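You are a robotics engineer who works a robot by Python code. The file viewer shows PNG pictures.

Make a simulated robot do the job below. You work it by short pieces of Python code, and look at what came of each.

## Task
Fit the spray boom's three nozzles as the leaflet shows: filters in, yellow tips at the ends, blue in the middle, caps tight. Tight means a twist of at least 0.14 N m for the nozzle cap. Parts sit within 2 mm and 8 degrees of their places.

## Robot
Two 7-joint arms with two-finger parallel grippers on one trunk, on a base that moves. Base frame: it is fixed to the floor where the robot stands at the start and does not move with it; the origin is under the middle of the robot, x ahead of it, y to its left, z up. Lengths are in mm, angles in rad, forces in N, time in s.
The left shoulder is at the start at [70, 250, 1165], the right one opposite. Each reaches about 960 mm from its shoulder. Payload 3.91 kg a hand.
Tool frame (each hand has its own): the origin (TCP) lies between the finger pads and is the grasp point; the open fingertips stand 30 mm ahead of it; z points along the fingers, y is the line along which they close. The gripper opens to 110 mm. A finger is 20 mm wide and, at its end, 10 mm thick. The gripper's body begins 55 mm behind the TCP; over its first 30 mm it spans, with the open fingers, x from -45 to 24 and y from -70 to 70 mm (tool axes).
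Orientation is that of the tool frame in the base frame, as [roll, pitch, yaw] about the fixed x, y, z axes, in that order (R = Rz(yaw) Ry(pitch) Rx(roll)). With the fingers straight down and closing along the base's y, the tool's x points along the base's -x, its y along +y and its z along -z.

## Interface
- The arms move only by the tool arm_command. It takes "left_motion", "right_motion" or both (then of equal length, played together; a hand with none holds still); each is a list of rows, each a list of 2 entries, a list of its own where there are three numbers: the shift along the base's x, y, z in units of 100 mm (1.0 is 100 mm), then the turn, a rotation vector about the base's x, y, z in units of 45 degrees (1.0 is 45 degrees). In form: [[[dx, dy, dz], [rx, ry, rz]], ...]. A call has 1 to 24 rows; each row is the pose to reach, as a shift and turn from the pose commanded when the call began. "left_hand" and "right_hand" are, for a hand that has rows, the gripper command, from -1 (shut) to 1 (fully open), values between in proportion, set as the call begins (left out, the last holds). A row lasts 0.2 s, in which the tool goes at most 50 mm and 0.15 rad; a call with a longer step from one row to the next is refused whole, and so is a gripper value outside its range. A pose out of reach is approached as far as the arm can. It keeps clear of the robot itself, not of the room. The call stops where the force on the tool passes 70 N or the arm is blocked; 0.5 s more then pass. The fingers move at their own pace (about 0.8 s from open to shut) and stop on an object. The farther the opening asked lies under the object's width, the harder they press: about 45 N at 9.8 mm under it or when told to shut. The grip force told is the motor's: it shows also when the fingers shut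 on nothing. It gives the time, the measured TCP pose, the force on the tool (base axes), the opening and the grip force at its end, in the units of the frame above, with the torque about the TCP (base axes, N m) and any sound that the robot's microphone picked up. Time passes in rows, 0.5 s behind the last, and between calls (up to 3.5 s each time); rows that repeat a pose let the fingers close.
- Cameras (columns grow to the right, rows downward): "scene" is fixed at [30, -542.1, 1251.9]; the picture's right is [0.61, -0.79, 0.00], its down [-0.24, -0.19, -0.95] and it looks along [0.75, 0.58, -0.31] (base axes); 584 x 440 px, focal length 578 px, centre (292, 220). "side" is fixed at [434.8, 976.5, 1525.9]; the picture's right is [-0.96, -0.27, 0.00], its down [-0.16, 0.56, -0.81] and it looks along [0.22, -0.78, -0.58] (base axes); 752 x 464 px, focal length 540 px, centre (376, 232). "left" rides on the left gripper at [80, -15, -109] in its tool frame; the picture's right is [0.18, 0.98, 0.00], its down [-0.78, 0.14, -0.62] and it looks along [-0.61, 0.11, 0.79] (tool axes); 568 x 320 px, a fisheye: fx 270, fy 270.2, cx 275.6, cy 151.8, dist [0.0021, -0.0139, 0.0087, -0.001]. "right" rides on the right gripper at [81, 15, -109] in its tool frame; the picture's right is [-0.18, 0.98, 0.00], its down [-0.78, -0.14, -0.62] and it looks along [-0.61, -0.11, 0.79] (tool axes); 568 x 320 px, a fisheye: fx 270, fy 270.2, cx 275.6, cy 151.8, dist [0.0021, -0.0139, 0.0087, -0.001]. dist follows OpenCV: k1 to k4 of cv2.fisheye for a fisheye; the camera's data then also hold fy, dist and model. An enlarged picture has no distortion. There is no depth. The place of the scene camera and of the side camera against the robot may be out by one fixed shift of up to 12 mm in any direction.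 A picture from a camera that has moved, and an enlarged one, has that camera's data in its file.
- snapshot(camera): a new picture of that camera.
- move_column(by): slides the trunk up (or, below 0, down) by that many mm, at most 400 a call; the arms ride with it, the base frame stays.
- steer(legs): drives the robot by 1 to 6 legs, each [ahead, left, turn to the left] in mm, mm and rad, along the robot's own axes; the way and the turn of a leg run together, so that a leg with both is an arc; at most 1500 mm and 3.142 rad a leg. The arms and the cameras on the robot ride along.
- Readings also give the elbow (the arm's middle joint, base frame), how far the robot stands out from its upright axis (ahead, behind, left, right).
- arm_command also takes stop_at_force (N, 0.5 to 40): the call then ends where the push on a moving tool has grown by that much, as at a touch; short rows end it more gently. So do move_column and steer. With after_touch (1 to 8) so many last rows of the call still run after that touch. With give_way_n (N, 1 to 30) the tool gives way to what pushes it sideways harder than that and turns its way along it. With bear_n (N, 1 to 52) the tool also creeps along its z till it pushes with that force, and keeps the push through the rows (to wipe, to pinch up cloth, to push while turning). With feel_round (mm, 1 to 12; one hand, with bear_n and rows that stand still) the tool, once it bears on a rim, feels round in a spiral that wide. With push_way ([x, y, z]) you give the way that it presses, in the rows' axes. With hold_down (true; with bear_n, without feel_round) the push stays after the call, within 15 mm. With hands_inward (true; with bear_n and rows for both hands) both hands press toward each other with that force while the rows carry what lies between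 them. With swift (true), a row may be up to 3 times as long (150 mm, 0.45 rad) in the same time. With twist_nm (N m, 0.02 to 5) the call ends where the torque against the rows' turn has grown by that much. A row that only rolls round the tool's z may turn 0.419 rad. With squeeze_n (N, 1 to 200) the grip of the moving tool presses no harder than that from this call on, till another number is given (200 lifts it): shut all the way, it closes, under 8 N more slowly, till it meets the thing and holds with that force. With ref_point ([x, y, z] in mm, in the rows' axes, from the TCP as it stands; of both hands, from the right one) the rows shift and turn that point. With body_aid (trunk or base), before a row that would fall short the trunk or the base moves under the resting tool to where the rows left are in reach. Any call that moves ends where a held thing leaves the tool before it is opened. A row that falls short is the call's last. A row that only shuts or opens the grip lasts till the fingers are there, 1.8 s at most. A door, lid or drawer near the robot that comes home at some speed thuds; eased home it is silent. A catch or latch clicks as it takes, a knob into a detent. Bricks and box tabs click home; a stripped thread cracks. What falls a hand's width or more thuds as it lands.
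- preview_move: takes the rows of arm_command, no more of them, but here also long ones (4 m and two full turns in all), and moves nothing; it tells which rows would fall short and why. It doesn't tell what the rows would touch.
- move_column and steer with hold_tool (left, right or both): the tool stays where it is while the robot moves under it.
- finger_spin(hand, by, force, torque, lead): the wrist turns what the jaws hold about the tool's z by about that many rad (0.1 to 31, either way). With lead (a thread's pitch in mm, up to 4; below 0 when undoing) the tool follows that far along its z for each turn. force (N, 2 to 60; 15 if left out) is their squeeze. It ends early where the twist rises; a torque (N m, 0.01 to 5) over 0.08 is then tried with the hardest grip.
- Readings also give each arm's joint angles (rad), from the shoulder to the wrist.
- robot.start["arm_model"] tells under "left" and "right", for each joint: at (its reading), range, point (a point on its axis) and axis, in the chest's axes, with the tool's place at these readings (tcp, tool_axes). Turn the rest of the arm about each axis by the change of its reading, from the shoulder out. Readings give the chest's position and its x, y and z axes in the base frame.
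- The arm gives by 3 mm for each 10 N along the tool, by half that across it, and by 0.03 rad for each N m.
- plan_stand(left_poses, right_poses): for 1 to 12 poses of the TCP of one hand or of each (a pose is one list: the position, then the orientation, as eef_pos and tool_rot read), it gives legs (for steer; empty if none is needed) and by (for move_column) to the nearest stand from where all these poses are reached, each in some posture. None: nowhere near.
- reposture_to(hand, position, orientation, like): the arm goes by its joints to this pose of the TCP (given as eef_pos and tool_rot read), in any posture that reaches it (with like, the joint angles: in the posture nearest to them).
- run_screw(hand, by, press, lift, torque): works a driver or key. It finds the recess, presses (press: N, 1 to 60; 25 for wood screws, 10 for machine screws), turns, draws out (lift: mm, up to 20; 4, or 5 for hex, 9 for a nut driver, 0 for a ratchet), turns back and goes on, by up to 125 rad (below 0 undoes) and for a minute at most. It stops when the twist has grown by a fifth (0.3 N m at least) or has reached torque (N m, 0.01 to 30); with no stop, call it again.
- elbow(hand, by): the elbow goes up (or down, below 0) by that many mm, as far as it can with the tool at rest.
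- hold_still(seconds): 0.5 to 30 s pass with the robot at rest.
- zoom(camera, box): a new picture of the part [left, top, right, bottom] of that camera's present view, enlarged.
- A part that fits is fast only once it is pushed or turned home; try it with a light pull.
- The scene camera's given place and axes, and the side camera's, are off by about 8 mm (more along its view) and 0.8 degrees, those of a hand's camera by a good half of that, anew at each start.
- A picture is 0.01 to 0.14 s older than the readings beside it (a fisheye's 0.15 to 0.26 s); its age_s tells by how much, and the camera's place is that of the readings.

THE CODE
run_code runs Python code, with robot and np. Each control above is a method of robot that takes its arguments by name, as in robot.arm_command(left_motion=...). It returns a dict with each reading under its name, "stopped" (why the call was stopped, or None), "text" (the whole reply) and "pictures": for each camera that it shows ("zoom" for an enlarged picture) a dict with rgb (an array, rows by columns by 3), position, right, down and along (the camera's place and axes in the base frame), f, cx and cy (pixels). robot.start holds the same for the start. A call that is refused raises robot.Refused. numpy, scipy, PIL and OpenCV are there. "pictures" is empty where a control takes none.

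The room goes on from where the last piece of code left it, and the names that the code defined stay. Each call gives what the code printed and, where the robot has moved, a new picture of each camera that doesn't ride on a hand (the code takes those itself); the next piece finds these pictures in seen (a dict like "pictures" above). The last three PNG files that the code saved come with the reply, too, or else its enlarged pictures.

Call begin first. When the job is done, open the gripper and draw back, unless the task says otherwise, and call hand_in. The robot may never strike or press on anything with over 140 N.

Request:
begin()

```text
The code runs in /workdir/runs/start0.
time_s: 0.0
left_eef_pos: [603.7, 120.5, 1205.9]
left_tool_rot: [3.14, -0.002, -3.14]
left_force: [-0.7, -0.7, -0.6]
left_ft_torque: [0.01, -0.01, 0.01]
left_grip_width: 110.0
left_grip_force: 0.0
left_joint angles: [1.773, 0.464, -1.25, 1.494, -1.408, 1.988, -2.049]
left_elbow: [426.5, 410.5, 1244.8]
right_eef_pos: [488.8, -308.8, 1248.8]
right_tool_rot: [3.141, -0.001, -3.142]
right_force: [-0.3, 0.2, -0.9]
right_ft_torque: [-0.03, 0.0, 0.02]
right_grip_width: 109.9
right_grip_force: 0.1
right_joint angles: [-0.335, 2.363, 0.67, 1.834, -0.812, 1.543, -2.485]
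right_elbow: [180.4, -522.0, 1438.0]
trunk travel left (down, up): [-600.0, 340.0]
robot x, y, heading: [4.7, 0.0, 0.004]
stands out: [658.0, 290.0, 493.0, 611.0]
chest position: [3.9, -1.1, 1164.7]
chest axes: [[1.0, 0.0, -0.0037], [0.0, 1.0, 0.0006], [0.0037, -0.0006, 1.0]]
at 0 s; pictures: scene, side
```

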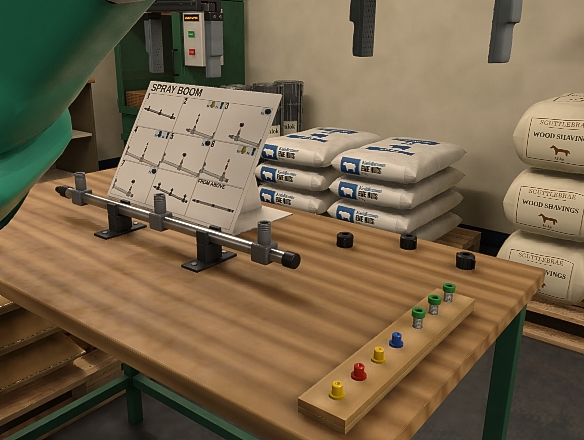

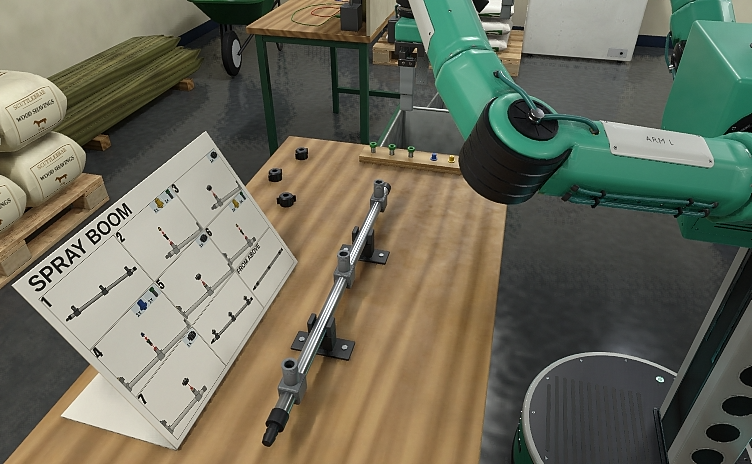

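```python
from PIL import Image
import cv2, json
def save(p,name,scale=1):
    im=Image.fromarray(np.asarray(p['rgb']).astype(np.uint8))
    if scale!=1: im=im.resize((int(im.width*scale),int(im.height*scale)),Image.LANCZOS)
    im.save(name)
print(robot.start.keys())
for k,v in robot.start['pictures'].items():
    print(k,{a:b for a,b in v.items() if a!='rgb'})
print(robot.start['arm_model'])
r=robot.zoom(camera='scene',box=[100,70,290,240]); save(r['pictures']['zoom'],'a.png'); print(r['text'], r['pictures']['zoom']['rgb'].shape)
r=robot.zoom(camera='side',box=[0,120,310,460]); save(r['pictures']['zoom'],'b.png')
r=robot.zoom(camera='scene',box=[290,220,500,430]); save(r['pictures']['zoom'],'c.png')
```

```text
dict_keys(['stopped', 'text', 'time_s', 'left_eef_pos', 'left_tool_rot', 'left_force', 'left_ft_torque', 'left_grip_width', 'left_grip_force', 'left_joint angles', 'left_elbow', 'right_eef_pos', 'right_tool_rot', 'right_force', 'right_ft_torque', 'right_grip_width', 'right_grip_force', 'right_joint angles', 'right_elbow', 'trunk travel left (down, up)', 'robot x, y, heading', 'stands out', 'chest position', 'chest axes', 'pictures', 'arm_model'])
scene {'position': array([  30. , -542.1, 1251.9]), 'right': array([ 0.6132, -0.79  ,  0.    ]), 'down': array([-0.2446, -0.1898, -0.9509]), 'along': array([ 0.7511,  0.583 , -0.3096]), 'f': 577.8, 'cx': 292.0, 'cy': 220.0, 'age_s': 0.107}
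right {'position': array([ 408.5, -292.5, 1358.3]), 'right': array([ 1.765e-01,  9.843e-01, -1.000e-04]), 'down': array([ 0.7761, -0.139 ,  0.615 ]), 'along': array([ 0.6054, -0.1085, -0.7885]), 'f': 270.0, 'cx': 275.6, 'cy': 151.8, 'fy': 270.2, 'dist': array([ 0.0021, -0.0139,  0.0087, -0.001 ]), 'model': 'fisheye', 'age_s': 0.186}
left {'position': array([ 522.9,  105.9, 1315.9]), 'right': array([-0.1764,  0.9843,  0.0015]), 'down': array([0.7769, 0.1383, 0.6142]), 'along': array([ 0.6044,  0.1094, -0.7891]), 'f': 270.0, 'cx': 275.6, 'cy': 151.8, 'fy': 270.2, 'dist': array([ 0.0021, -0.0139,  0.0087, -0.001 ]), 'model': 'fisheye', 'age_s': 0.19}
side {'position': array([ 434.8,  976.5, 1525.9]), 'right': array([-0.9622, -0.2725,  0.    ]), 'down': array([-0.1588,  0.5608, -0.8126]), 'along': array([ 0.2214, -0.7819, -0.5828]), 'f': 539.9, 'cx': 376.0, 'cy': 232.0, 'age_s': 0.105}
{'left': {'at': [1.77378, 0.46356, -1.25018, 1.4933, -1.409, 1.98863, -2.04832], 'range': [[-1.15192, 2.96706], [-0.40143, 2.56563], [-2.56563, 2.56563], [0.03491, 2.51327], [-2.86234, 2.86234], [-2.00713, 2.00713], [-3.00197, 3.00197]], 'point': [[65.7, 175.1, 0.5], [65.7, 250.7, 0.4], [170.7, 304.4, 22.4], [422.9, 412.6, 81.6], [489.2, 326.8, 133.1], [594.2, 122.7, 236.1], [594.6, 122.6, 181.1]], 'axis': [[0.0, -1.0, 0.0006], [-0.2052, 0.0006, 0.9787], [-0.8754, -0.4472, -0.1833], [0.3327, -0.2825, -0.8997], [-0.4174, 0.8114, -0.4091], [0.8882, 0.4594, 0.0051], [-0.0062, 0.0009, 1.0]], 'slides': [False, False, False, False, False, False, False], 'tcp': [595.4, 122.5, 46.1], 'tool_axes': [[-1.0, 0.0002, -0.0062], [0.0002, 1.0, -0.0009], [0.0062, -0.0009, -1.0]]}, 'right': {'at': [-0.3351, 2.363, 0.66968, 1.83382, -0.8114, 1.54235, -2.48622], 'range': [[-1.15192, 2.96706], [-0.40143, 2.56563],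 [-2.56563, 2.56563], [0.03491, 2.51327], [-2.86234, 2.86234], [-2.00713, 2.00713], [-3.00197, 3.00197]], 'point': [[65.7, -173.7, 0.7], [65.7, -249.3, 0.7], [93.5, -333.5, 81.6], [176.0, -521.2, 273.3], [278.9, -460.3, 284.4], [478.3, -307.0, 278.4], [478.7, -307.0, 223.4]], 'axis': [[0.0, -1.0, 0.0006], [-0.9456, 0.0002, 0.3253], [0.2316, -0.7018, 0.6737], [-0.4079, 0.5586, 0.7222], [0.7926, 0.6093, -0.0236], [-0.6096, 0.7927, -0.0042], [0.0064, -0.0003, -1.0]], 'slides': [False, False, False, False, False, False, False], 'tcp': [479.5, -307.0, 88.4], 'tool_axes': [[-1.0, -0.0001, -0.0064], [-0.0001, 1.0, -0.0003], [0.0064, -0.0003, -1.0]]}}
2.59 times; it has an f, cx and cy of its own (440, 584, 3)
at 0 s; pictures: a.png, b.png, c.png
```

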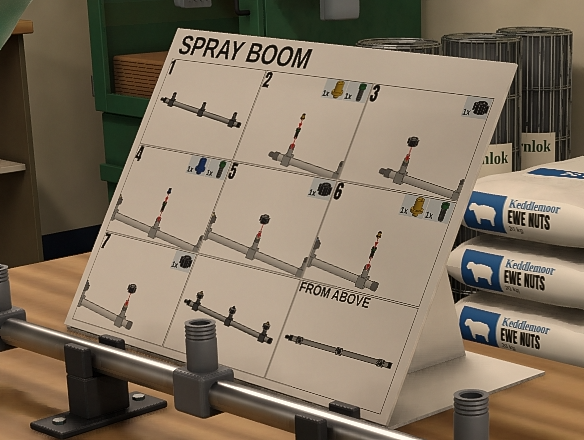

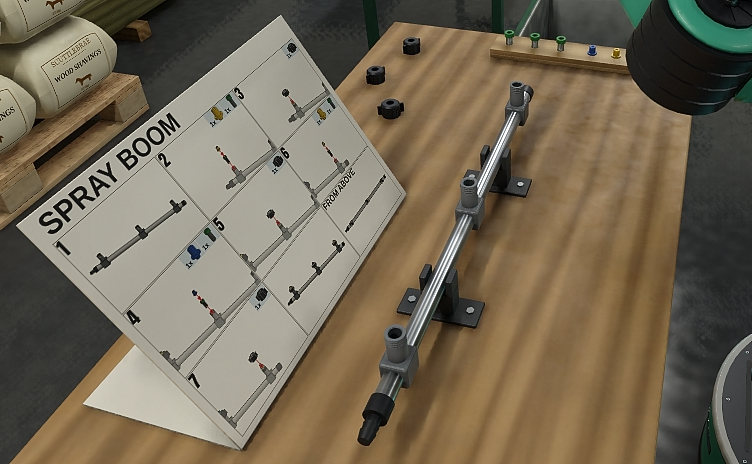

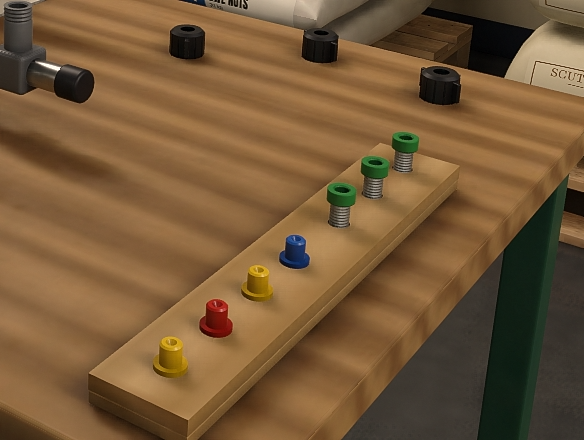

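```python
def Z(cam,box,name,scale=1.5):
    r=robot.zoom(camera=cam,box=box); p=r['pictures']['zoom']; save(p,name,scale); return p
Z('scene',[170,82,270,152],'a.png',2)
Z('scene',[115,122,215,197],'b.png',2)
Z('scene',[170,135,270,220],'c.png',2)
```

```text
at 0 s; pictures: a.png, b.png, c.png
```

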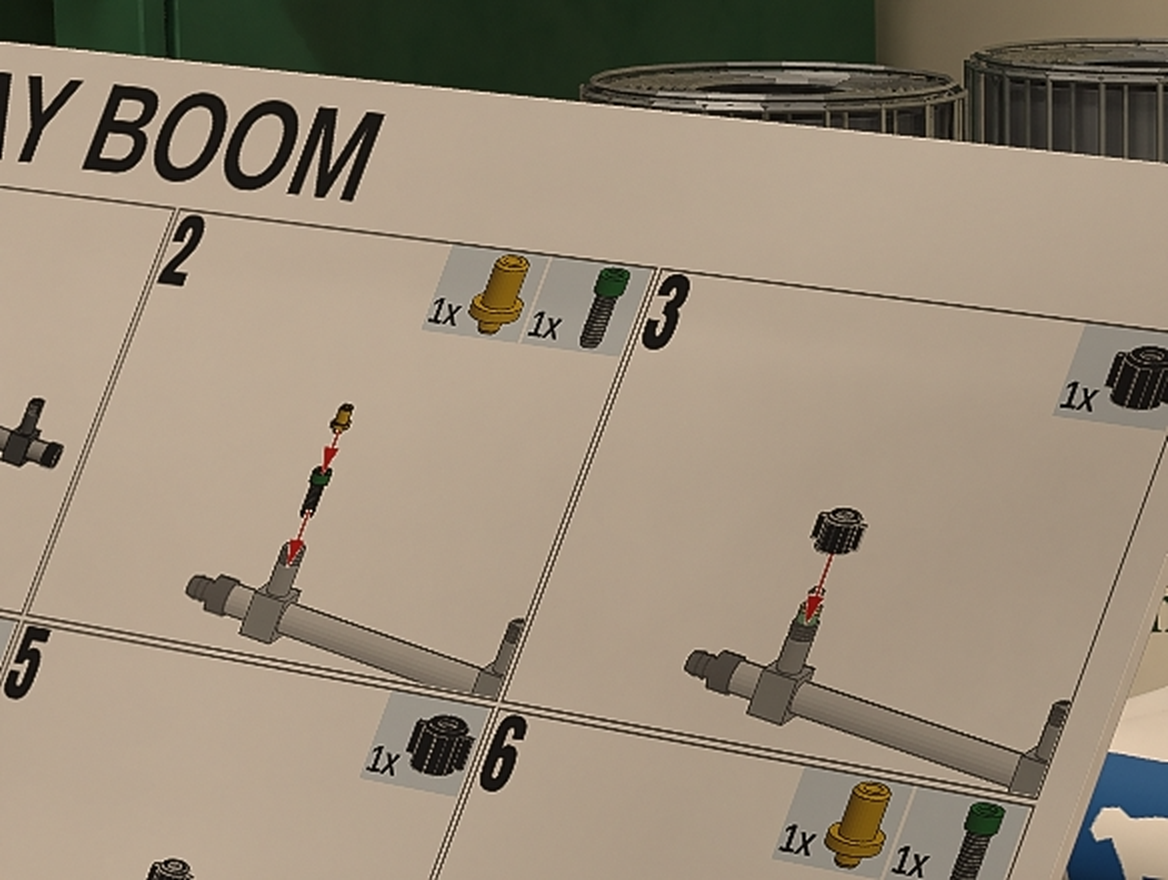

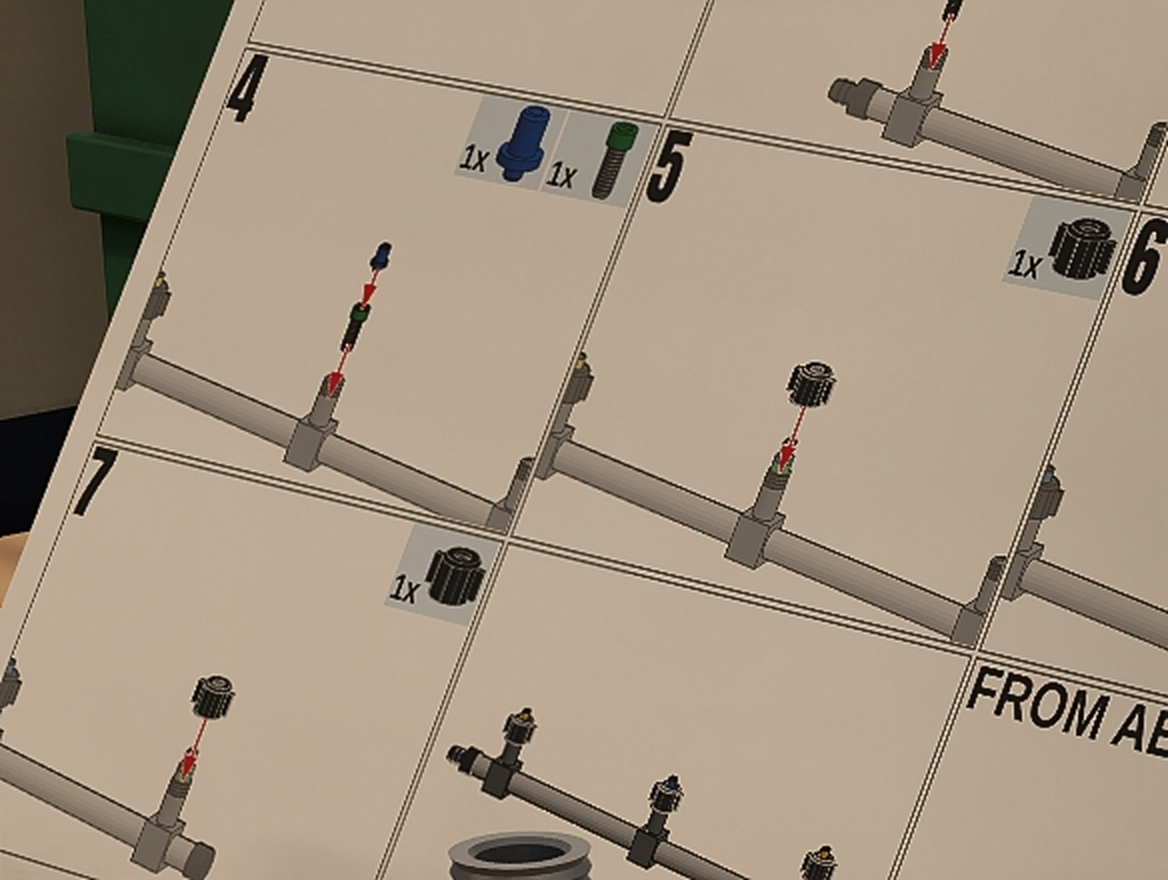

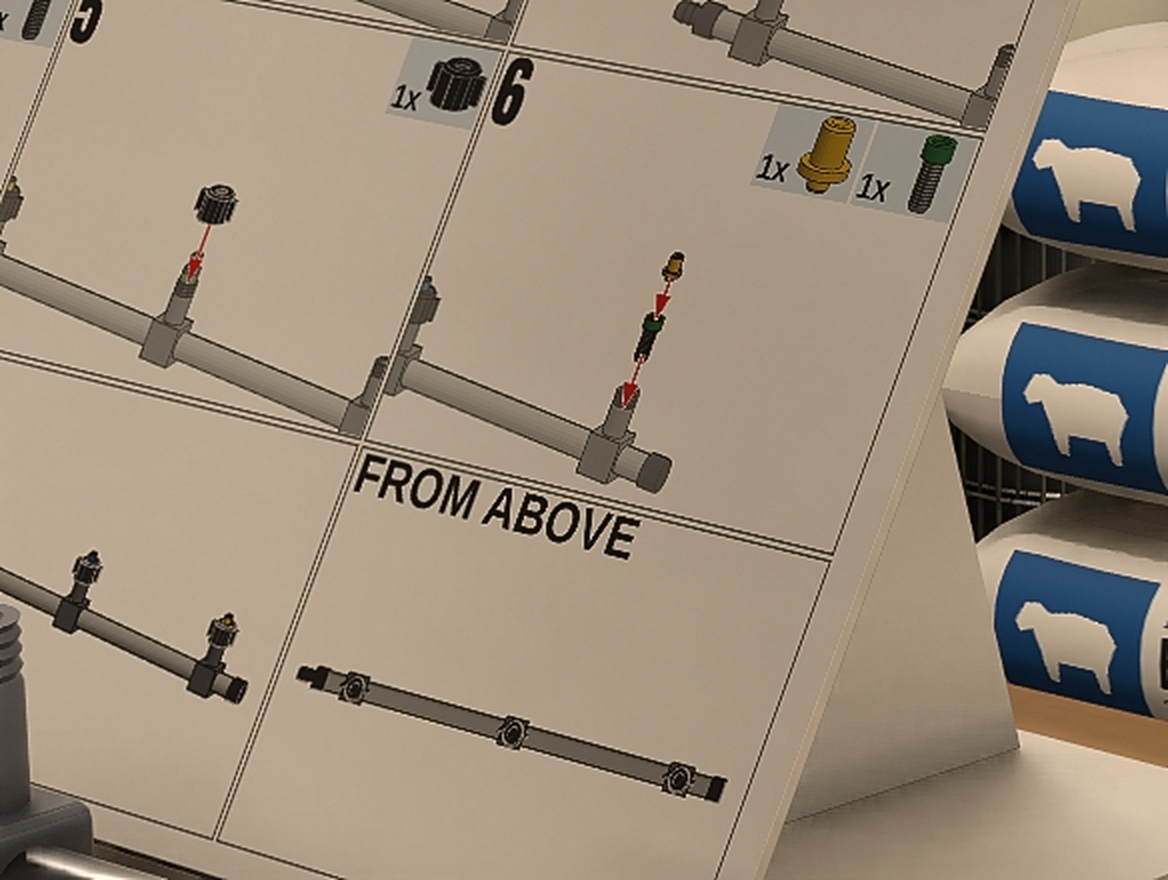

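```python
def S(cam,name,scale=2):
    r=robot.snapshot(camera=cam); p=r['pictures'][cam]; save(p,name,scale); return p
pl0=S('left','a.png'); pr0=S('right','b.png')
```

```text
at 0 s; pictures: a.png, b.png
```

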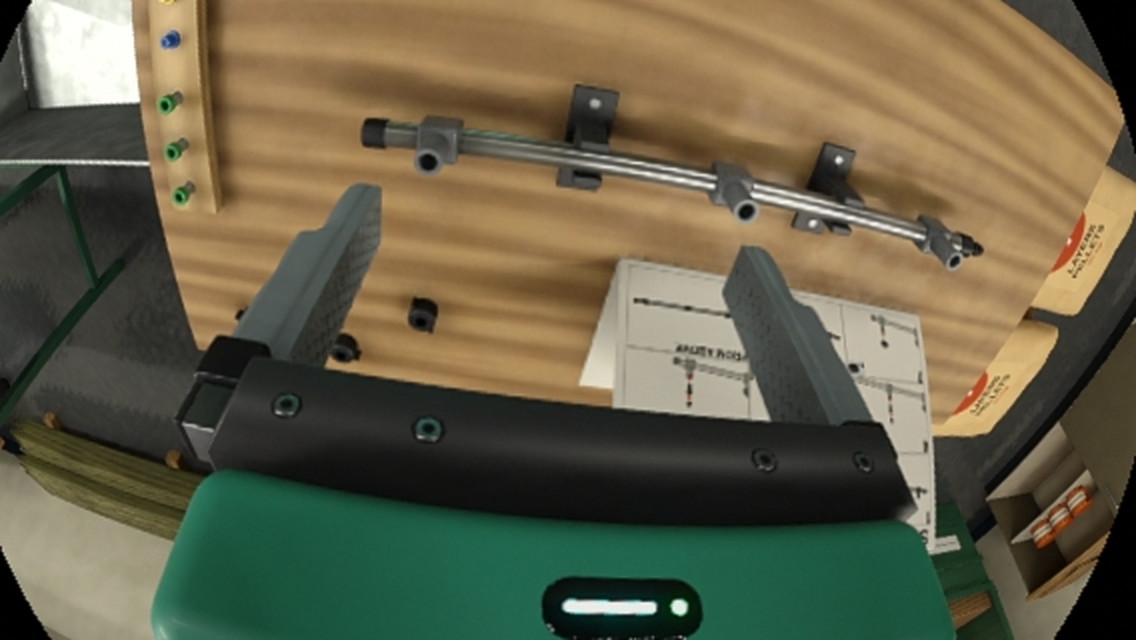

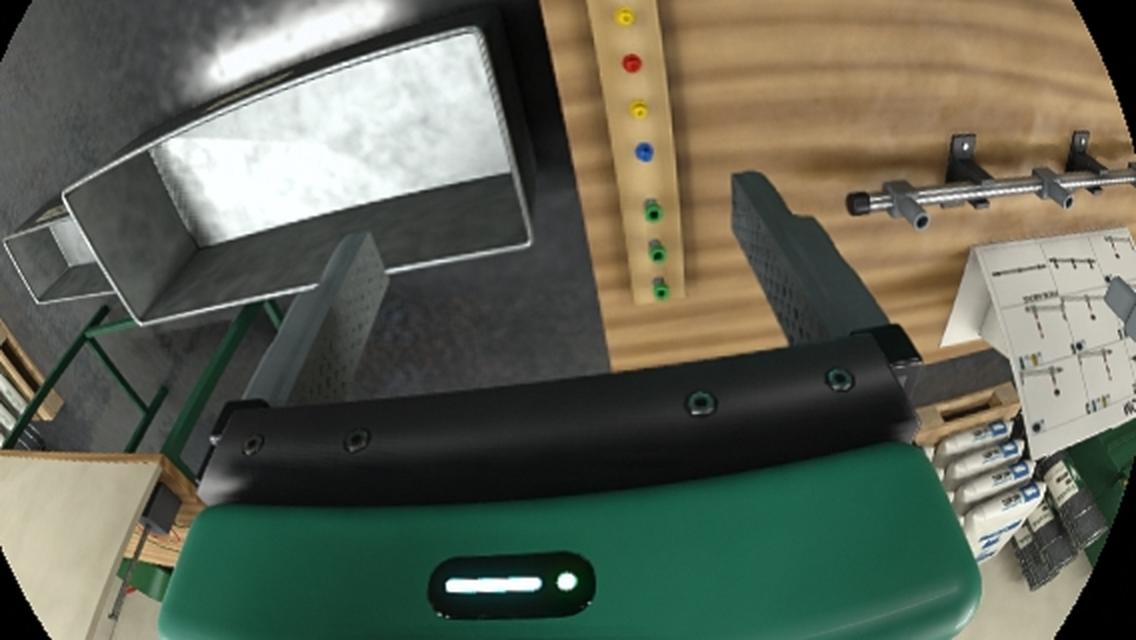

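```python
from scipy.spatial.transform import Rotation as Rot
def ray(p,u,v):
    if p.get('model')=='fisheye':
        K=np.array([[p['f'],0,p['cx']],[0,p['fy'],p['cy']],[0,0,1.]])
        x=(u-p['cx'])/p['f']; y=(v-p['cy'])/p['fy']; td=np.hypot(x,y); k=p['dist']; t=td
        for i in range(20):
            t=t-(t*(1+k[0]*t**2+k[1]*t**4+k[2]*t**6+k[3]*t**8)-td)/(1+3*k[0]*t**2+5*k[1]*t**4+7*k[2]*t**6+9*k[3]*t**8)
        s=np.sin(t)/max(td,1e-9); c=np.array([x*s,y*s,np.cos(t)])
    else:
        c=np.array([(u-p['cx'])/p['f'],(v-p['cy'])/p['f'],1.])
    d=c[0]*np.array(p['right'])+c[1]*np.array(p['down'])+c[2]*np.array(p['along'])
    return np.array(p['position'],float),d/np.linalg.norm(d)
def proj(p,X):
    d=np.array(X,float)-p['position']; c=np.array([d@p['right'],d@p['down'],d@p['along']])
    if p.get('model')=='fisheye':
        r=np.hypot(c[0],c[1]); t=np.arctan2(r,c[2]); k=p['dist']; td=t*(1+k[0]*t**2+k[1]*t**4+k[2]*t**6+k[3]*t**8)
        return np.array([p['cx']+p['f']*td*c[0]/r,p['cy']+p['fy']*td*c[1]/r])
    return np.array([p['cx']+p['f']*c[0]/c[2],p['cy']+p['f']*c[1]/c[2]])
def tri(rays):
    A=np.zeros((3,3));b=np.zeros(3)
    for o,d in rays:
        M=np.eye(3)-np.outer(d,d);A+=M;b+=M@o
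    X=np.linalg.solve(A,b)
    return X,[round(float(np.linalg.norm(np.cross(X-o,d))),1) for o,d in rays]
def atz(r,z):
    o,d=r; return o+d*(z-o[2])/d[2]
np.set_printoptions(precision=2,suppress=True)
sc=robot.start['pictures']['scene']; sd=robot.start['pictures']['side']
obs={'N1':[(sc,79.5,173.5),(sd,290,364),(pl0,477,131)],
'N2':[(sc,159.5,196),(sd,343.5,253),(pl0,373,105.5),(pr0,534,101)],
'N3':[(sc,264.5,223),(sd,379,182),(pl0,214,81),(pr0,461,111)],
'F1':[(sc,449.5,285),(sd,373.5,143),(pl0,90,98),(pr0,331,146)],
'F2':[(sc,434.5,297),(sd,392,146),(pl0,86.5,76),(pr0,329.5,127.5)],
'F3':[(sc,418.5,310),(sd,411,148),(pl0,83,52),(pr0,327,107)],
'B':[(sc,397,333),(sd,434,155),(pl0,83,20),(pr0,322.5,76.5)],
'Y1':[(sc,379,348),(sd,452,156),(pr0,320,55.5)],
'R':[(sc,359,364),(pr0,316,31.5)],
'Y2':[(sc,337.5,382),(pr0,312.5,8)],
'C1':[(sc,345,235),(sd,286,196),(pl0,211,160)],
'C2':[(sc,408.5,237),(sd,275,172),(pl0,171,175)],
'C3':[(sc,466,255),(sd,302,151)]}
for k,o in obs.items():
    print(k,*tri([ray(*a) for a in o]))
```

```text
N1 [682.06 535.   961.77] [11.3, 6.6, 6.1]
N2 [685.01 285.84 957.14] [10.6, 3.3, 5.2, 8.7]
N3 [691.23  38.74 954.81] [10.8, 2.9, 6.9, 7.8]
F1 [ 781.92 -239.5   893.64] [10.6, 7.8, 7.6, 10.2]
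F2 [ 732.43 -239.28  893.01] [10.0, 7.0, 7.3, 9.3]
F3 [ 682.   -240.24  893.68] [9.1, 7.6, 7.7, 8.6]
B [ 620.98 -240.9   884.19] [9.9, 7.1, 7.7, 9.4]
Y1 [ 576.33 -243.97  888.76] [5.4, 5.6, 9.9]
R [ 522.88 -247.51  895.52] [6.1, 6.1]
Y2 [ 480.49 -247.32  894.46] [5.5, 5.5]
C1 [916.97  26.45 875.2 ] [8.7, 1.4, 9.8]
C2 [988.67 -72.91 871.52] [8.7, 2.6, 11.2]
C3 [ 971.04 -200.12  874.07] [2.5, 2.5]
at 0 s; pictures: none, as the robot has not moved
```

```python
obs2={'LTL':[(sc,152,81),(sd,13,284)],'LTR':[(sc,282,95),(sd,206,131)],'LBR':[(sc,233,235),(sd,297,261)],'LBL':[(sc,108,197),(sd,177,449)],'Tcorner':[(sc,545,269),(sd,289,137)]}
for k,o in obs2.items(): print(k,*tri([ray(*a) for a in o]))
for uv in [(507,205),(479,463)]: print('front',atz(ray(sd,*uv),855))
for uv in [(0,283),(258,439)]: print('front sc',atz(ray(sc,*uv),855))
for uv in [(520,415),(560,358),(620,352),(670,372)]: print('base',atz(ray(sd,*uv),250))
D=[np.pi,0,np.pi]
poses=[[682,535,990]+D,[685,286,990]+D,[691,39,990]+D,[780,-240,900]+D,[480,-245,900]+D,[917,26,885]+D,[989,-73,885]+D,[971,-200,885]+D,[682,535,1080]+D,[989,-73,1000]+D]
r=robot.plan_stand(right_poses=poses); print(r)
r=robot.plan_stand(left_poses=poses); print(r)
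```

```text
LTL [ 970.3   634.63 1125.82] [12.5, 12.5]
LTR [ 964.25  212.65 1122.69] [7.2, 7.2]
LBR [813.48 218.64 863.38] [4.5, 4.5]
LBL [815.76 640.37 866.16] [8.7, 8.7]
Tcorner [1058.89 -314.04  848.7 ] [1.2, 1.2]
front [ 429.7  -107.59  855.  ]
front [413.09 548.25 855.  ]
front sc [428.11 381.33 855.  ]
front sc [ 398.64 -211.82  855.  ]
base [302.4  -11.38 250.  ]
base [ 197.64 -252.24  250.  ]
base [  19.06 -327.81  250.  ]
base [-117.9 -285.5  250. ]
{'stopped': None, 'text': 'legs: [[150.0, 75.0, 0.0], [0.0, 0.0, 1.047]]\nby: 0.0', 'legs': [[150.0, 75.0, 0.0], [0.0, 0.0, 1.047]], 'by': 0.0, 'pictures': {}}
{'stopped': None, 'text': 'legs: [[150.0, 0.0, 0.0], [0.0, 0.0, -1.047]]\nby: 0.0', 'legs': [[150.0, 0.0, 0.0], [0.0, 0.0, -1.047]], 'by': 0.0, 'pictures': {}}
at 0 s; pictures: scene, side
```

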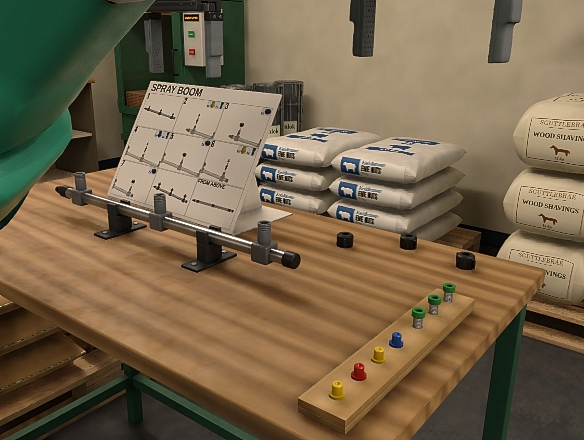

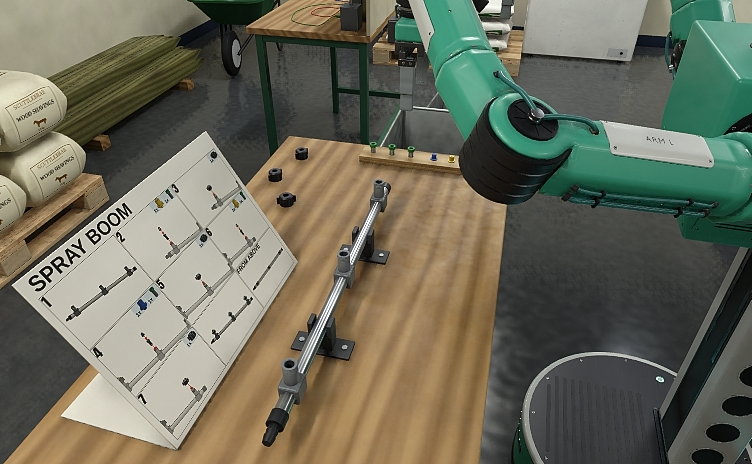

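```python
ST=dict(robot.start)
def upd(r):
    for k,v in r.items():
        if k not in('pictures',): ST[k]=v
    return r
def pos(h='right'): return np.array(ST[h+'_eef_pos'],float)
def rot(h='right'): return Rot.from_euler('xyz',ST[h+'_tool_rot'])
def down(yaw=0.): return Rot.from_euler('z',yaw)*Rot.from_euler('xyz',[np.pi,0,np.pi])
def mkrows(dp,rv,step=35,astep=0.12,hold=0,ease=True):
    dp=np.array(dp,float); rv=np.array(rv,float)
    n=int(max(1,np.ceil(np.linalg.norm(dp)/step),np.ceil(np.linalg.norm(rv)/astep)))
    rows=[[list(dp*(i+1)/n/100),list(rv*(i+1)/n/(np.pi/4))] for i in range(n)]
    return rows+[rows[-1]]*hold
def brief(r,h='right'):
    print('t',r.get('time_s'),'pos',r[h+'_eef_pos'],'rot',r[h+'_tool_rot'],'F',r[h+'_force'],'T',r[h+'_ft_torque'],'w',r[h+'_grip_width'],'gf',r[h+'_grip_force'],'| stopped:',r['stopped'])
def rel(dp=(0,0,0),rv=(0,0,0),h='right',step=35,astep=0.12,hold=0,grip=None,quiet=False,**kw):
    dp=np.array(dp,float); rv=np.array(rv,float)
    n=int(max(1,np.ceil(np.linalg.norm(dp)/step),np.ceil(np.linalg.norm(rv)/astep)))
    parts=int(np.ceil(n/(24-hold)))
    for i in range(parts):
        a={h+'_motion':mkrows(dp/parts,rv/parts,step,astep,hold if i==parts-1 else 0)}
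        if grip is not None: a[h+'_hand']=grip
        r=upd(robot.arm_command(**a,**kw))
        if r['stopped']: break
    if not quiet or r['stopped']: brief(r,h)
    return r
def goto(p,R=None,h='right',**kw):
    rv=(R*rot(h).inv()).as_rotvec() if R is not None else np.zeros(3)
    return rel(np.array(p,float)-pos(h),rv,h=h,**kw)
def prev(p,R=None,h='right'):
    rv=(R*rot(h).inv()).as_rotvec() if R is not None else np.zeros(3)
    dp=np.array(p,float)-pos(h)
    rows=[[list(dp*f/100),list(rv*f/(np.pi/4))] for f in np.linspace(0,1,9)[1:]]
    print(robot.preview_move(**{h+'_motion':rows})['text'])
prev([430,420,1200],down(0.5),'left')
prev([400,450,1150],down(0.0),'left')
```

```text
every row is in reach
every row is in reach
at 0 s; pictures: scene, side
```

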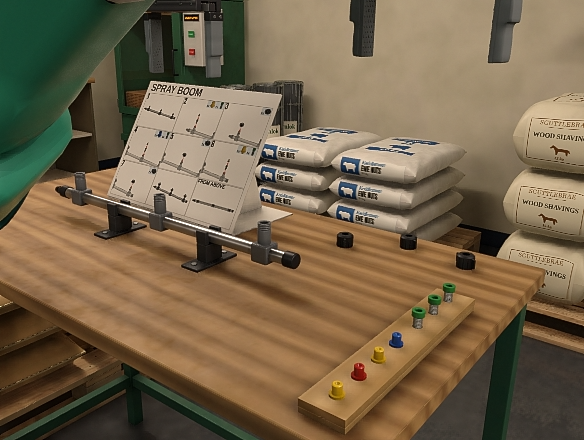

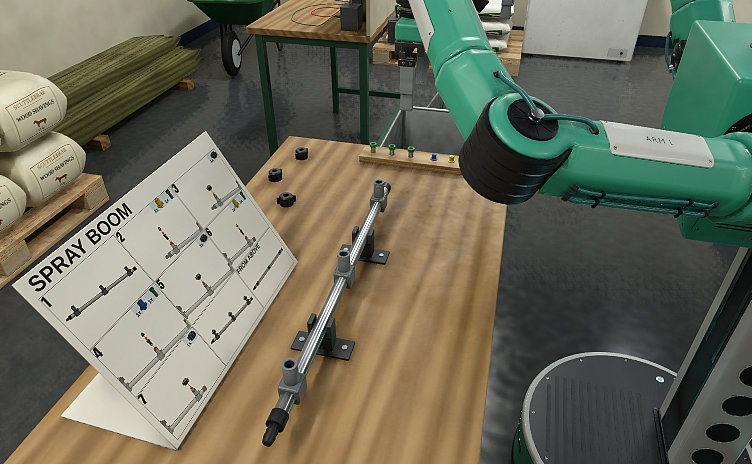

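```python
r=goto([430,420,1200],down(0.0),'left'); print(r['text'])
def ZC(cam,X,half,name=None,scale=1.5,p0=None):
    p0=p0 or (sc if cam=='scene' else sd if cam=='side' else robot.snapshot(camera=cam)['pictures'][cam])
    u,v=proj(p0,X); H,W=p0['rgb'].shape[:2]; hv=half*H/W
    u=np.clip(u,half,W-half); v=np.clip(v,hv,H-hv)
    p=robot.zoom(camera=cam,box=[float(u-half),float(v-hv),float(u+half),float(v+hv)])['pictures']['zoom']
    if name: save(p,name,scale)
    return p
z1=ZC('scene',[691,39,930],48,'a.png'); z2=ZC('side',[682,535,930],62,'b.png'); z3=ZC('scene',[690,-240,880],48,'c.png')
print(z1['f'],z2['f'],z1['cx'],z1['cy'],z1['along'])
```

```text
t 3.1 pos [428.0, 421.3, 1202.9] rot [-3.138, -0.001, 3.141] F [-0.2, -0.8, -0.7] T [0.05, 0.0, 0.02] w 110.0 gf 0.0 | stopped: None
time_s: 3.1
left_eef_pos: [428.0, 421.3, 1202.9]
left_tool_rot: [-3.138, -0.001, 3.141]
left_force: [-0.2, -0.8, -0.7]
left_ft_torque: [0.05, 0.0, 0.02]
left_grip_width: 110.0
left_grip_force: 0.0
left_joint angles: [2.112, 1.321, -1.529, 1.984, -1.194, 2.019, -2.388]
left_elbow: [170.0, 633.4, 1226.1]
right_eef_pos: [489.3, -306.6, 1249.3]
right_tool_rot: [-3.141, -0.001, -3.142]
right_force: [-0.2, -0.3, 0.0]
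right_ft_torque: [0.02, -0.01, 0.02]
right_grip_width: 109.9
right_grip_force: 0.0
right_joint angles: [-0.339, 2.365, 0.67, 1.833, -0.812, 1.541, -2.487]
right_elbow: [185.3, -522.1, 1434.9]
left joints allow a turn about the tool's z of: [0.524, -5.411]
trunk travel left (down, up): [-600.0, 340.0]
robot x, y, heading: [4.7, 0.0, 0.004]
stands out: [544.0, 290.0, 707.0, 609.0]
chest position: [3.5, 1.1, 1166.3]
chest axes: [[1.0, 0.0001, -0.0027], [-0.0001, 1.0, -0.0005], [0.0027, 0.0005, 1.0]]
3511.3 3274.2 493.8 91.8 [ 0.75  0.58 -0.31]
at 3 s; pictures: scene, side, a.png, b.png, c.png
```

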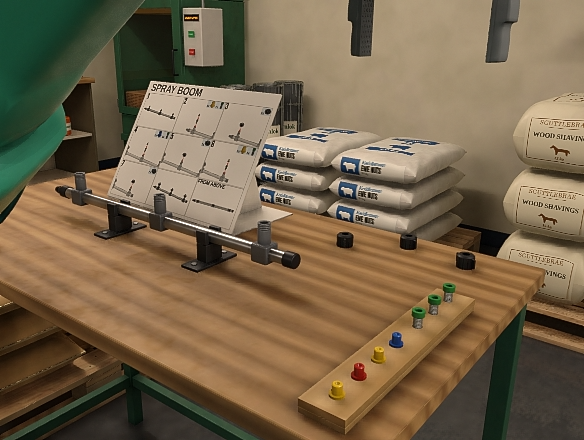

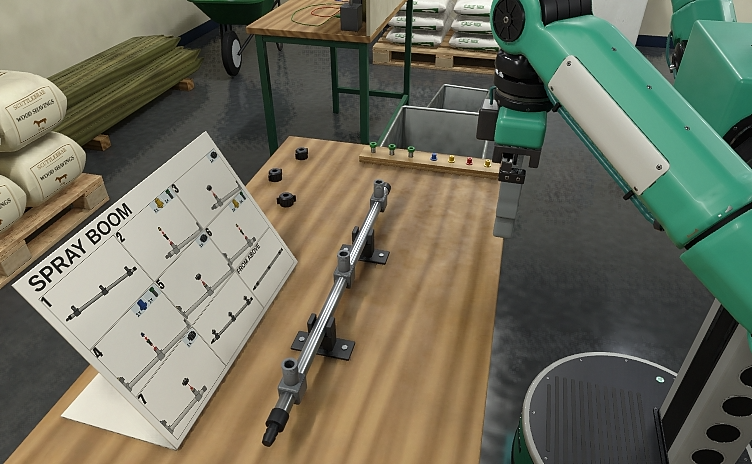

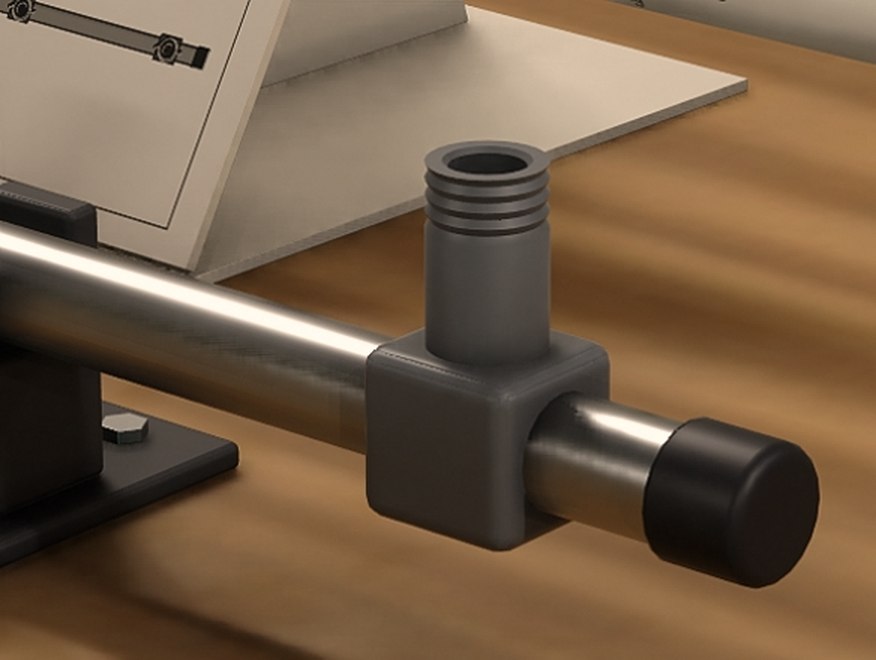

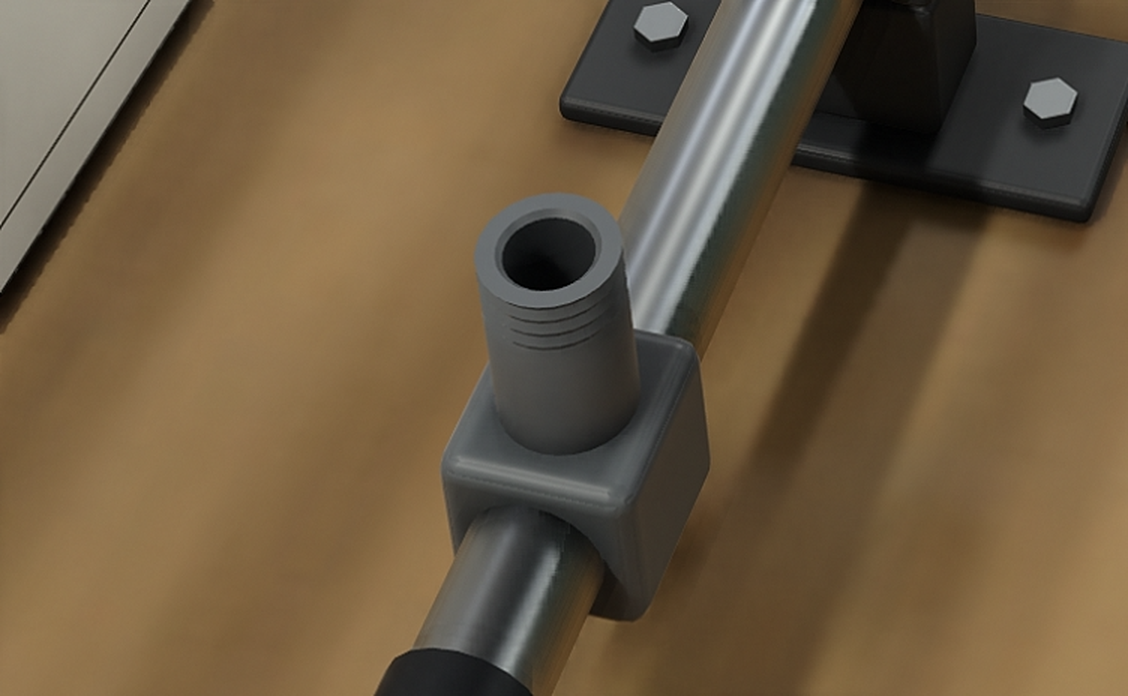

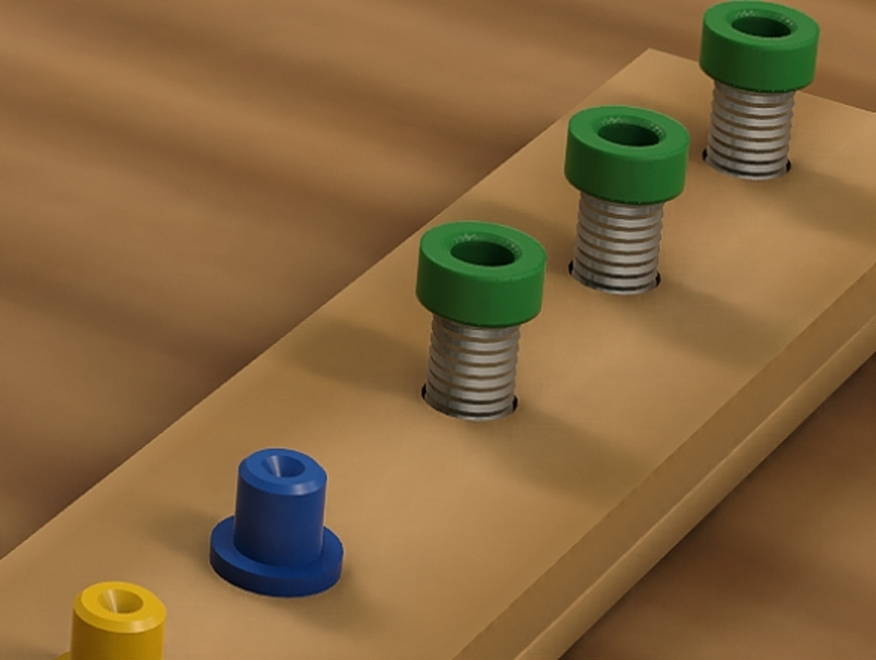

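```python
r=upd(robot.steer(legs=[[95,150,0],[0,0,0.55]])); print(r['text'])
print(robot.plan_stand(right_poses=poses)['text'])
```

```text
time_s: 6.2
left_eef_pos: [237.4, 728.7, 1203.4]
left_tool_rot: [-3.138, -0.001, -2.593]
left_force: [0.5, 0.3, -0.7]
left_ft_torque: [-0.03, 0.02, -0.01]
left_grip_width: 110.0
left_grip_force: 0.1
left_joint angles: [2.112, 1.323, -1.529, 1.986, -1.194, 2.019, -2.388]
left_elbow: [-88.7, 778.0, 1225.3]
right_eef_pos: [671.4, 139.3, 1249.4]
right_tool_rot: [-3.14, -0.003, -2.593]
right_force: [0.4, -0.4, 0.4]
right_ft_torque: [-0.01, -0.01, 0.0]
right_grip_width: 109.9
right_grip_force: 0.1
right_joint angles: [-0.34, 2.365, 0.668, 1.831, -0.812, 1.541, -2.487]
right_elbow: [524.1, -202.0, 1438.8]
trunk travel left (down, up): [-601.0, 339.0]
robot x, y, heading: [95.2, 147.9, 0.549]
stands out: [544.0, 290.0, 706.0, 609.0]
chest position: [95.4, 148.0, 1165.5]
chest axes: [[0.853, 0.5219, -0.0028], [-0.5219, 0.853, -0.0001], [0.0023, 0.0015, 1.0]]
legs: [[150.0, 0.0, 0.0]]
by: 0.0
at 6 s; pictures: scene, side
```

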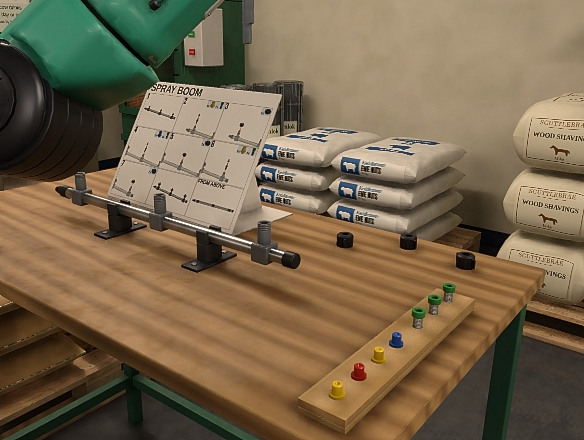

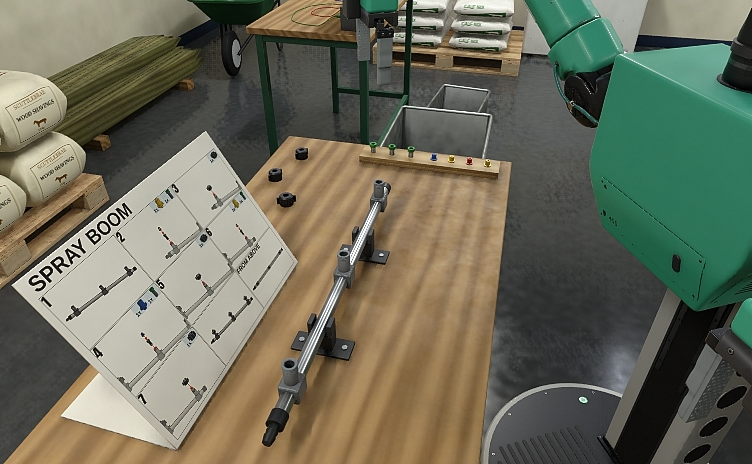

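```python
for nm,p in [('N1',[682,535,990]),('N1hi',[682,535,1070]),('N2',[685,286,990]),('N3',[691,39,990]),('F1',[780,-240,915]),('Y1',[576,-244,905]),('Y2',[480,-245,905]),('C1',[917,26,890]),('C2',[989,-73,890]),('C3',[971,-200,890])]:
    for yaw in (0,0.55):
        print(nm,yaw,end=': '); prev(p,down(yaw))
```

```text
N1 0: right hand would fall short: row 4, 5, 6, 7, 8 (row 4: joint 1, 2 at its end (1 is at the shoulder); short by 4.0 mm and 0.0 rad; another posture of the arm reaches the last pose; with body_aid the robot looks for a place from which the rows are in reach)
N1 0.55: right hand would fall short: row 4, 5, 6, 7, 8 (row 4: joint 1, 2 at its end (1 is at the shoulder); short by 4.0 mm and 0.0 rad; another posture of the arm reaches the last pose; with body_aid the robot looks for a place from which the rows are in reach)
N1hi 0: right hand would fall short: row 4, 5, 6, 7, 8 (row 4: joint 1, 2 at its end (1 is at the shoulder); short by 8.0 mm and 0.0 rad; another posture of the arm reaches the last pose; with body_aid the robot looks for a place from which the rows are in reach)
N1hi 0.55: right hand would fall short: row 4, 5, 6, 7, 8 (row 4: joint 1, 2 at its end (1 is at the shoulder); short by 8.0 mm and 0.0 rad; another posture of the arm reaches the last pose; with body_aid the robot looks for a place from which the rows are in reach)
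N2 0: every row is in reach
N2 0.55: every row is in reach
N3 0: every row is in reach
N3 0.55: every row is in reach
F1 0: every row is in reach
F1 0.55: right hand would fall short: row 7, 8 (row 7: joint 7 at its end (1 is at the shoulder); short by 28.0 mm and 0.0 rad; another posture of the arm reaches the last pose; with body_aid the robot looks for a place from which the rows are in reach)
Y1 0: every row is in reach
Y1 0.55: right hand would fall short: row 8 (row 8: joint 7 at its end (1 is at the shoulder); short by 33.0 mm and 0.0 rad; another posture of the arm reaches the last pose; with body_aid the robot looks for a place from which the rows are in reach)
Y2 0: right hand would fall short: row 6, 7, 8 (row 6: joint 4, 6 at its end (1 is at the shoulder); short by 35.0 mm and 0.035 rad; another posture of the arm reaches the last pose; with body_aid the robot looks for a place from which the rows are in reach)
Y2 0.55: right hand would fall short: row 6, 7, 8 (row 6: joint 4, 6 at its end (1 is at the shoulder); short by 35.0 mm and 0.0 rad; another posture of the arm reaches the last pose; with body_aid the robot looks for a place from which the rows are in reach)
C1 0: every row is in reach
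C1 0.55: every row is in reach
C2 0: every row is in reach
C2 0.55: right hand would fall short: row 7, 8 (row 7: joint 1, 7 at its end (1 is at the shoulder); short by 53.0 mm and 0.0 rad; another posture of the arm reaches the last pose; with body_aid the robot looks for a place from which the rows are in reach)
C3 0: every row is in reach
C3 0.55: right hand would fall short: row 6, 7, 8 (row 6: joint 1, 7 at its end (1 is at the shoulder); short by 43.0 mm and 0.0 rad; another posture of the arm reaches the last pose; with body_aid the robot looks for a place from which the rows are in reach)
at 6 s; pictures: scene, side
```

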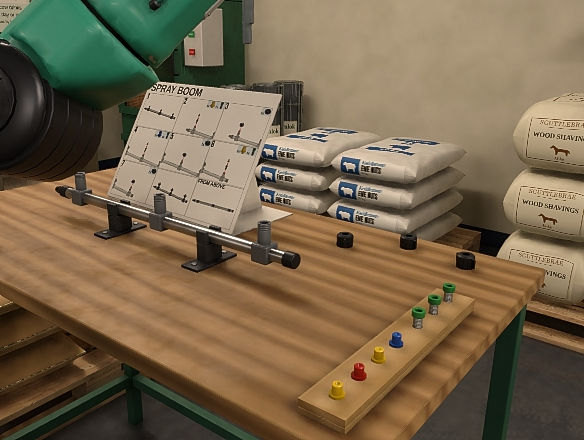

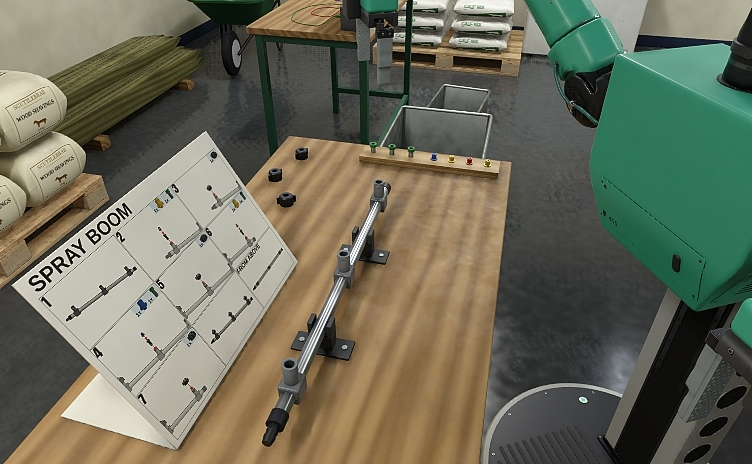

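```python
from scipy.optimize import least_squares, minimize
AM=robot.start['arm_model']
def fk(q,h='right',cp=None,ca=None,pts=False):
    m=AM[h]; R=np.eye(3); t=np.zeros(3); P=[]
    for i in range(7):
        a=np.array(m['axis'][i]); a=a/np.linalg.norm(a); p=np.array(m['point'][i]); P.append(R@p+t)
        Ri=Rot.from_rotvec(a*(q[i]-m['at'][i])).as_matrix()
        t=R@(p-Ri@p)+t; R=R@Ri
    x=R@np.array(m['tcp'])+t; Rt=R@np.array(m['tool_axes']).T
    cp=np.array(ST['chest position']) if cp is None else cp; ca=np.array(ST['chest axes']).T if ca is None else ca
    if pts: return [ca@p+cp for p in P]
    return ca@x+cp, ca@Rt
q0=np.array(ST['right_joint angles']); print(fk(q0)[0],pos())
RG=np.array(AM['right']['range']); MID=RG.mean(1); HALF=(RG[:,1]-RG[:,0])/2
def ik(p,R,q0,cp=None,ca=None,h='right',w=0.3):
    def f(q):
        x,Rt=fk(q,h,cp,ca)
        return np.r_[(x-p)/2,(Rot.from_matrix(Rt)*R.inv()).as_rotvec()*200,w*((q-MID)/HALF)**3*3]
    s=least_squares(f,np.clip(q0,RG[:,0]+.01,RG[:,1]-.01),bounds=(RG[:,0],RG[:,1]))
    return s.x,np.linalg.norm(f(s.x)[:6]),np.min(np.minimum(s.x-RG[:,0],RG[:,1]-s.x))
W=[('N3',[691,39,990]),('N2',[685,286,990]),('N1',[682,535,990]),('N1hi',[682,535,1070]),('F1',[780,-240,915]),('Y1',[576,-244,905]),('Y2',[480,-245,905]),('C1',[917,26,890]),('C2',[989,-73,890]),('C3',[971,-200,890])]
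for dz in (0,100,180):
    cp=np.array(ST['chest position'])+[0,0,dz]; print('dz',dz)
    for nm,p in W:
        q,e,mg=ik(np.array(p),down(0),np.array([0.8,1,0.8,1.5,-0.8,1.3,-1.]),cp)
        print(nm,q,round(e,2),round(mg,2),fk(q,'right',cp,pts=True)[3].round())
```

```text
[ 666.3   137.   1250.92] [ 671.4  139.3 1249.4]
dz 0
N3 [-0.5   2.05  0.3   2.11 -1.32  1.16 -1.92] 0.0 0.4 [ 557. -276. 1323.]
N2 [ 1.75  0.72 -1.78  1.79 -1.45  1.46 -1.54] 0.0 0.55 [ 675.  -82. 1219.]
N1 [ 1.68  0.07 -1.75  1.01 -1.39  1.49 -1.67] 0.0 0.47 [ 626.  170. 1207.]
N1hi [ 1.81  0.06 -1.77  0.98 -1.27  1.56 -1.7 ] 0.0 0.45 [ 616.  170. 1258.]
F1 [-0.65  1.28  0.74  1.68 -1.79  1.66 -2.68] 0.01 0.32 [ 441. -387. 1076.]
Y1 [-0.98  0.79  1.13  2.25 -1.89  1.83 -2.65] 0.01 0.18 [ 250. -397. 1008.]
Y2 [-1.07  0.52  1.23  2.45 -1.91  1.85 -2.74] 0.01 0.07 [ 144. -367.  999.]
C1 [ 1.44  1.06 -1.6   1.27 -1.59  1.41 -2.38] 0.0 0.59 [ 638. -211. 1138.]
C2 [ 1.42  1.03 -1.57  0.88 -1.55  1.43 -2.74] 0.01 0.26 [ 644. -198. 1133.]
C3 [-1.15  2.08  0.42  0.93 -0.89  1.12 -3.  ] 4.29 0.0 [ 625. -226. 1231.]
dz 100
N3 [-0.76  2.11  0.27  2.08 -1.47  0.91 -1.84] 0.0 0.39 [ 594. -239. 1405.]
N2 [ 1.53  0.72 -1.74  1.77 -1.64  1.38 -1.53] 0.0 0.62 [ 679.  -78. 1251.]
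N1 [ 1.51  0.06 -1.72  0.98 -1.54  1.41 -1.67] 0.0 0.46 [ 625.  173. 1238.]
N1hi [ 1.65  0.07 -1.74  1.01 -1.42  1.47 -1.67] 0.0 0.47 [ 627.  170. 1293.]
F1 [-0.62  1.29  0.45  1.61 -1.81  1.4  -2.68] 0.01 0.32 [ 445. -384. 1172.]
Y1 [-0.95  0.73  0.87  2.15 -2.08  1.62 -2.7 ] 0.01 0.2 [ 234. -386. 1088.]
Y2 [-1.05  0.45  0.94  2.34 -2.16  1.64 -2.81] 0.01 0.1 [ 125. -350. 1082.]
C1 [ 1.24  1.   -1.54  1.17 -1.64  1.27 -2.42] 0.0 0.59 [ 640. -193. 1191.]
C2 [ 1.22  0.94 -1.48  0.74 -1.56  1.29 -2.8 ] 0.01 0.2 [ 647. -172. 1182.]
C3 [ 1.13  1.1  -1.39  0.73 -1.54  1.28 -2.99] 0.01 0.01 [ 617. -233. 1185.]
dz 180
N3 [ 1.04  1.3  -1.43  2.01 -1.86  1.3  -1.85] 0.0 0.5 [ 574. -297. 1285.]
N2 [ 1.36  0.69 -1.71  1.7  -1.77  1.32 -1.55] 0.0 0.69 [ 674.  -72. 1276.]
N1 [ 1.37  0.03 -1.69  0.89 -1.65  1.35 -1.71] 0.0 0.43 [ 612.  181. 1264.]
N1hi [ 1.51  0.06 -1.72  0.98 -1.54  1.41 -1.67] 0.0 0.46 [ 625.  173. 1318.]
F1 [-0.88  1.73  0.05  1.5  -1.33  0.75 -2.69] 0.02 0.27 [ 542. -334. 1373.]
Y1 [-0.94  0.75  0.66  2.03 -2.17  1.41 -2.69] 0.01 0.21 [ 241. -386. 1166.]
Y2 [-1.06  0.48  0.73  2.2  -2.28  1.43 -2.8 ] 0.01 0.1 [ 132. -352. 1161.]
C1 [ 1.1   0.91 -1.51  1.02 -1.66  1.16 -2.47] 0.0 0.53 [ 639. -168. 1230.]
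C2 [ 1.1   0.8  -1.42  0.49 -1.56  1.2  -2.93] 0.02 0.07 [ 648. -125. 1215.]
C3 [ 0.97  1.02 -1.29  0.64 -1.57  1.17 -3.  ] 7.5 0.0 [ 616. -214. 1223.]
at 6 s; pictures: none, as the robot has not moved
```

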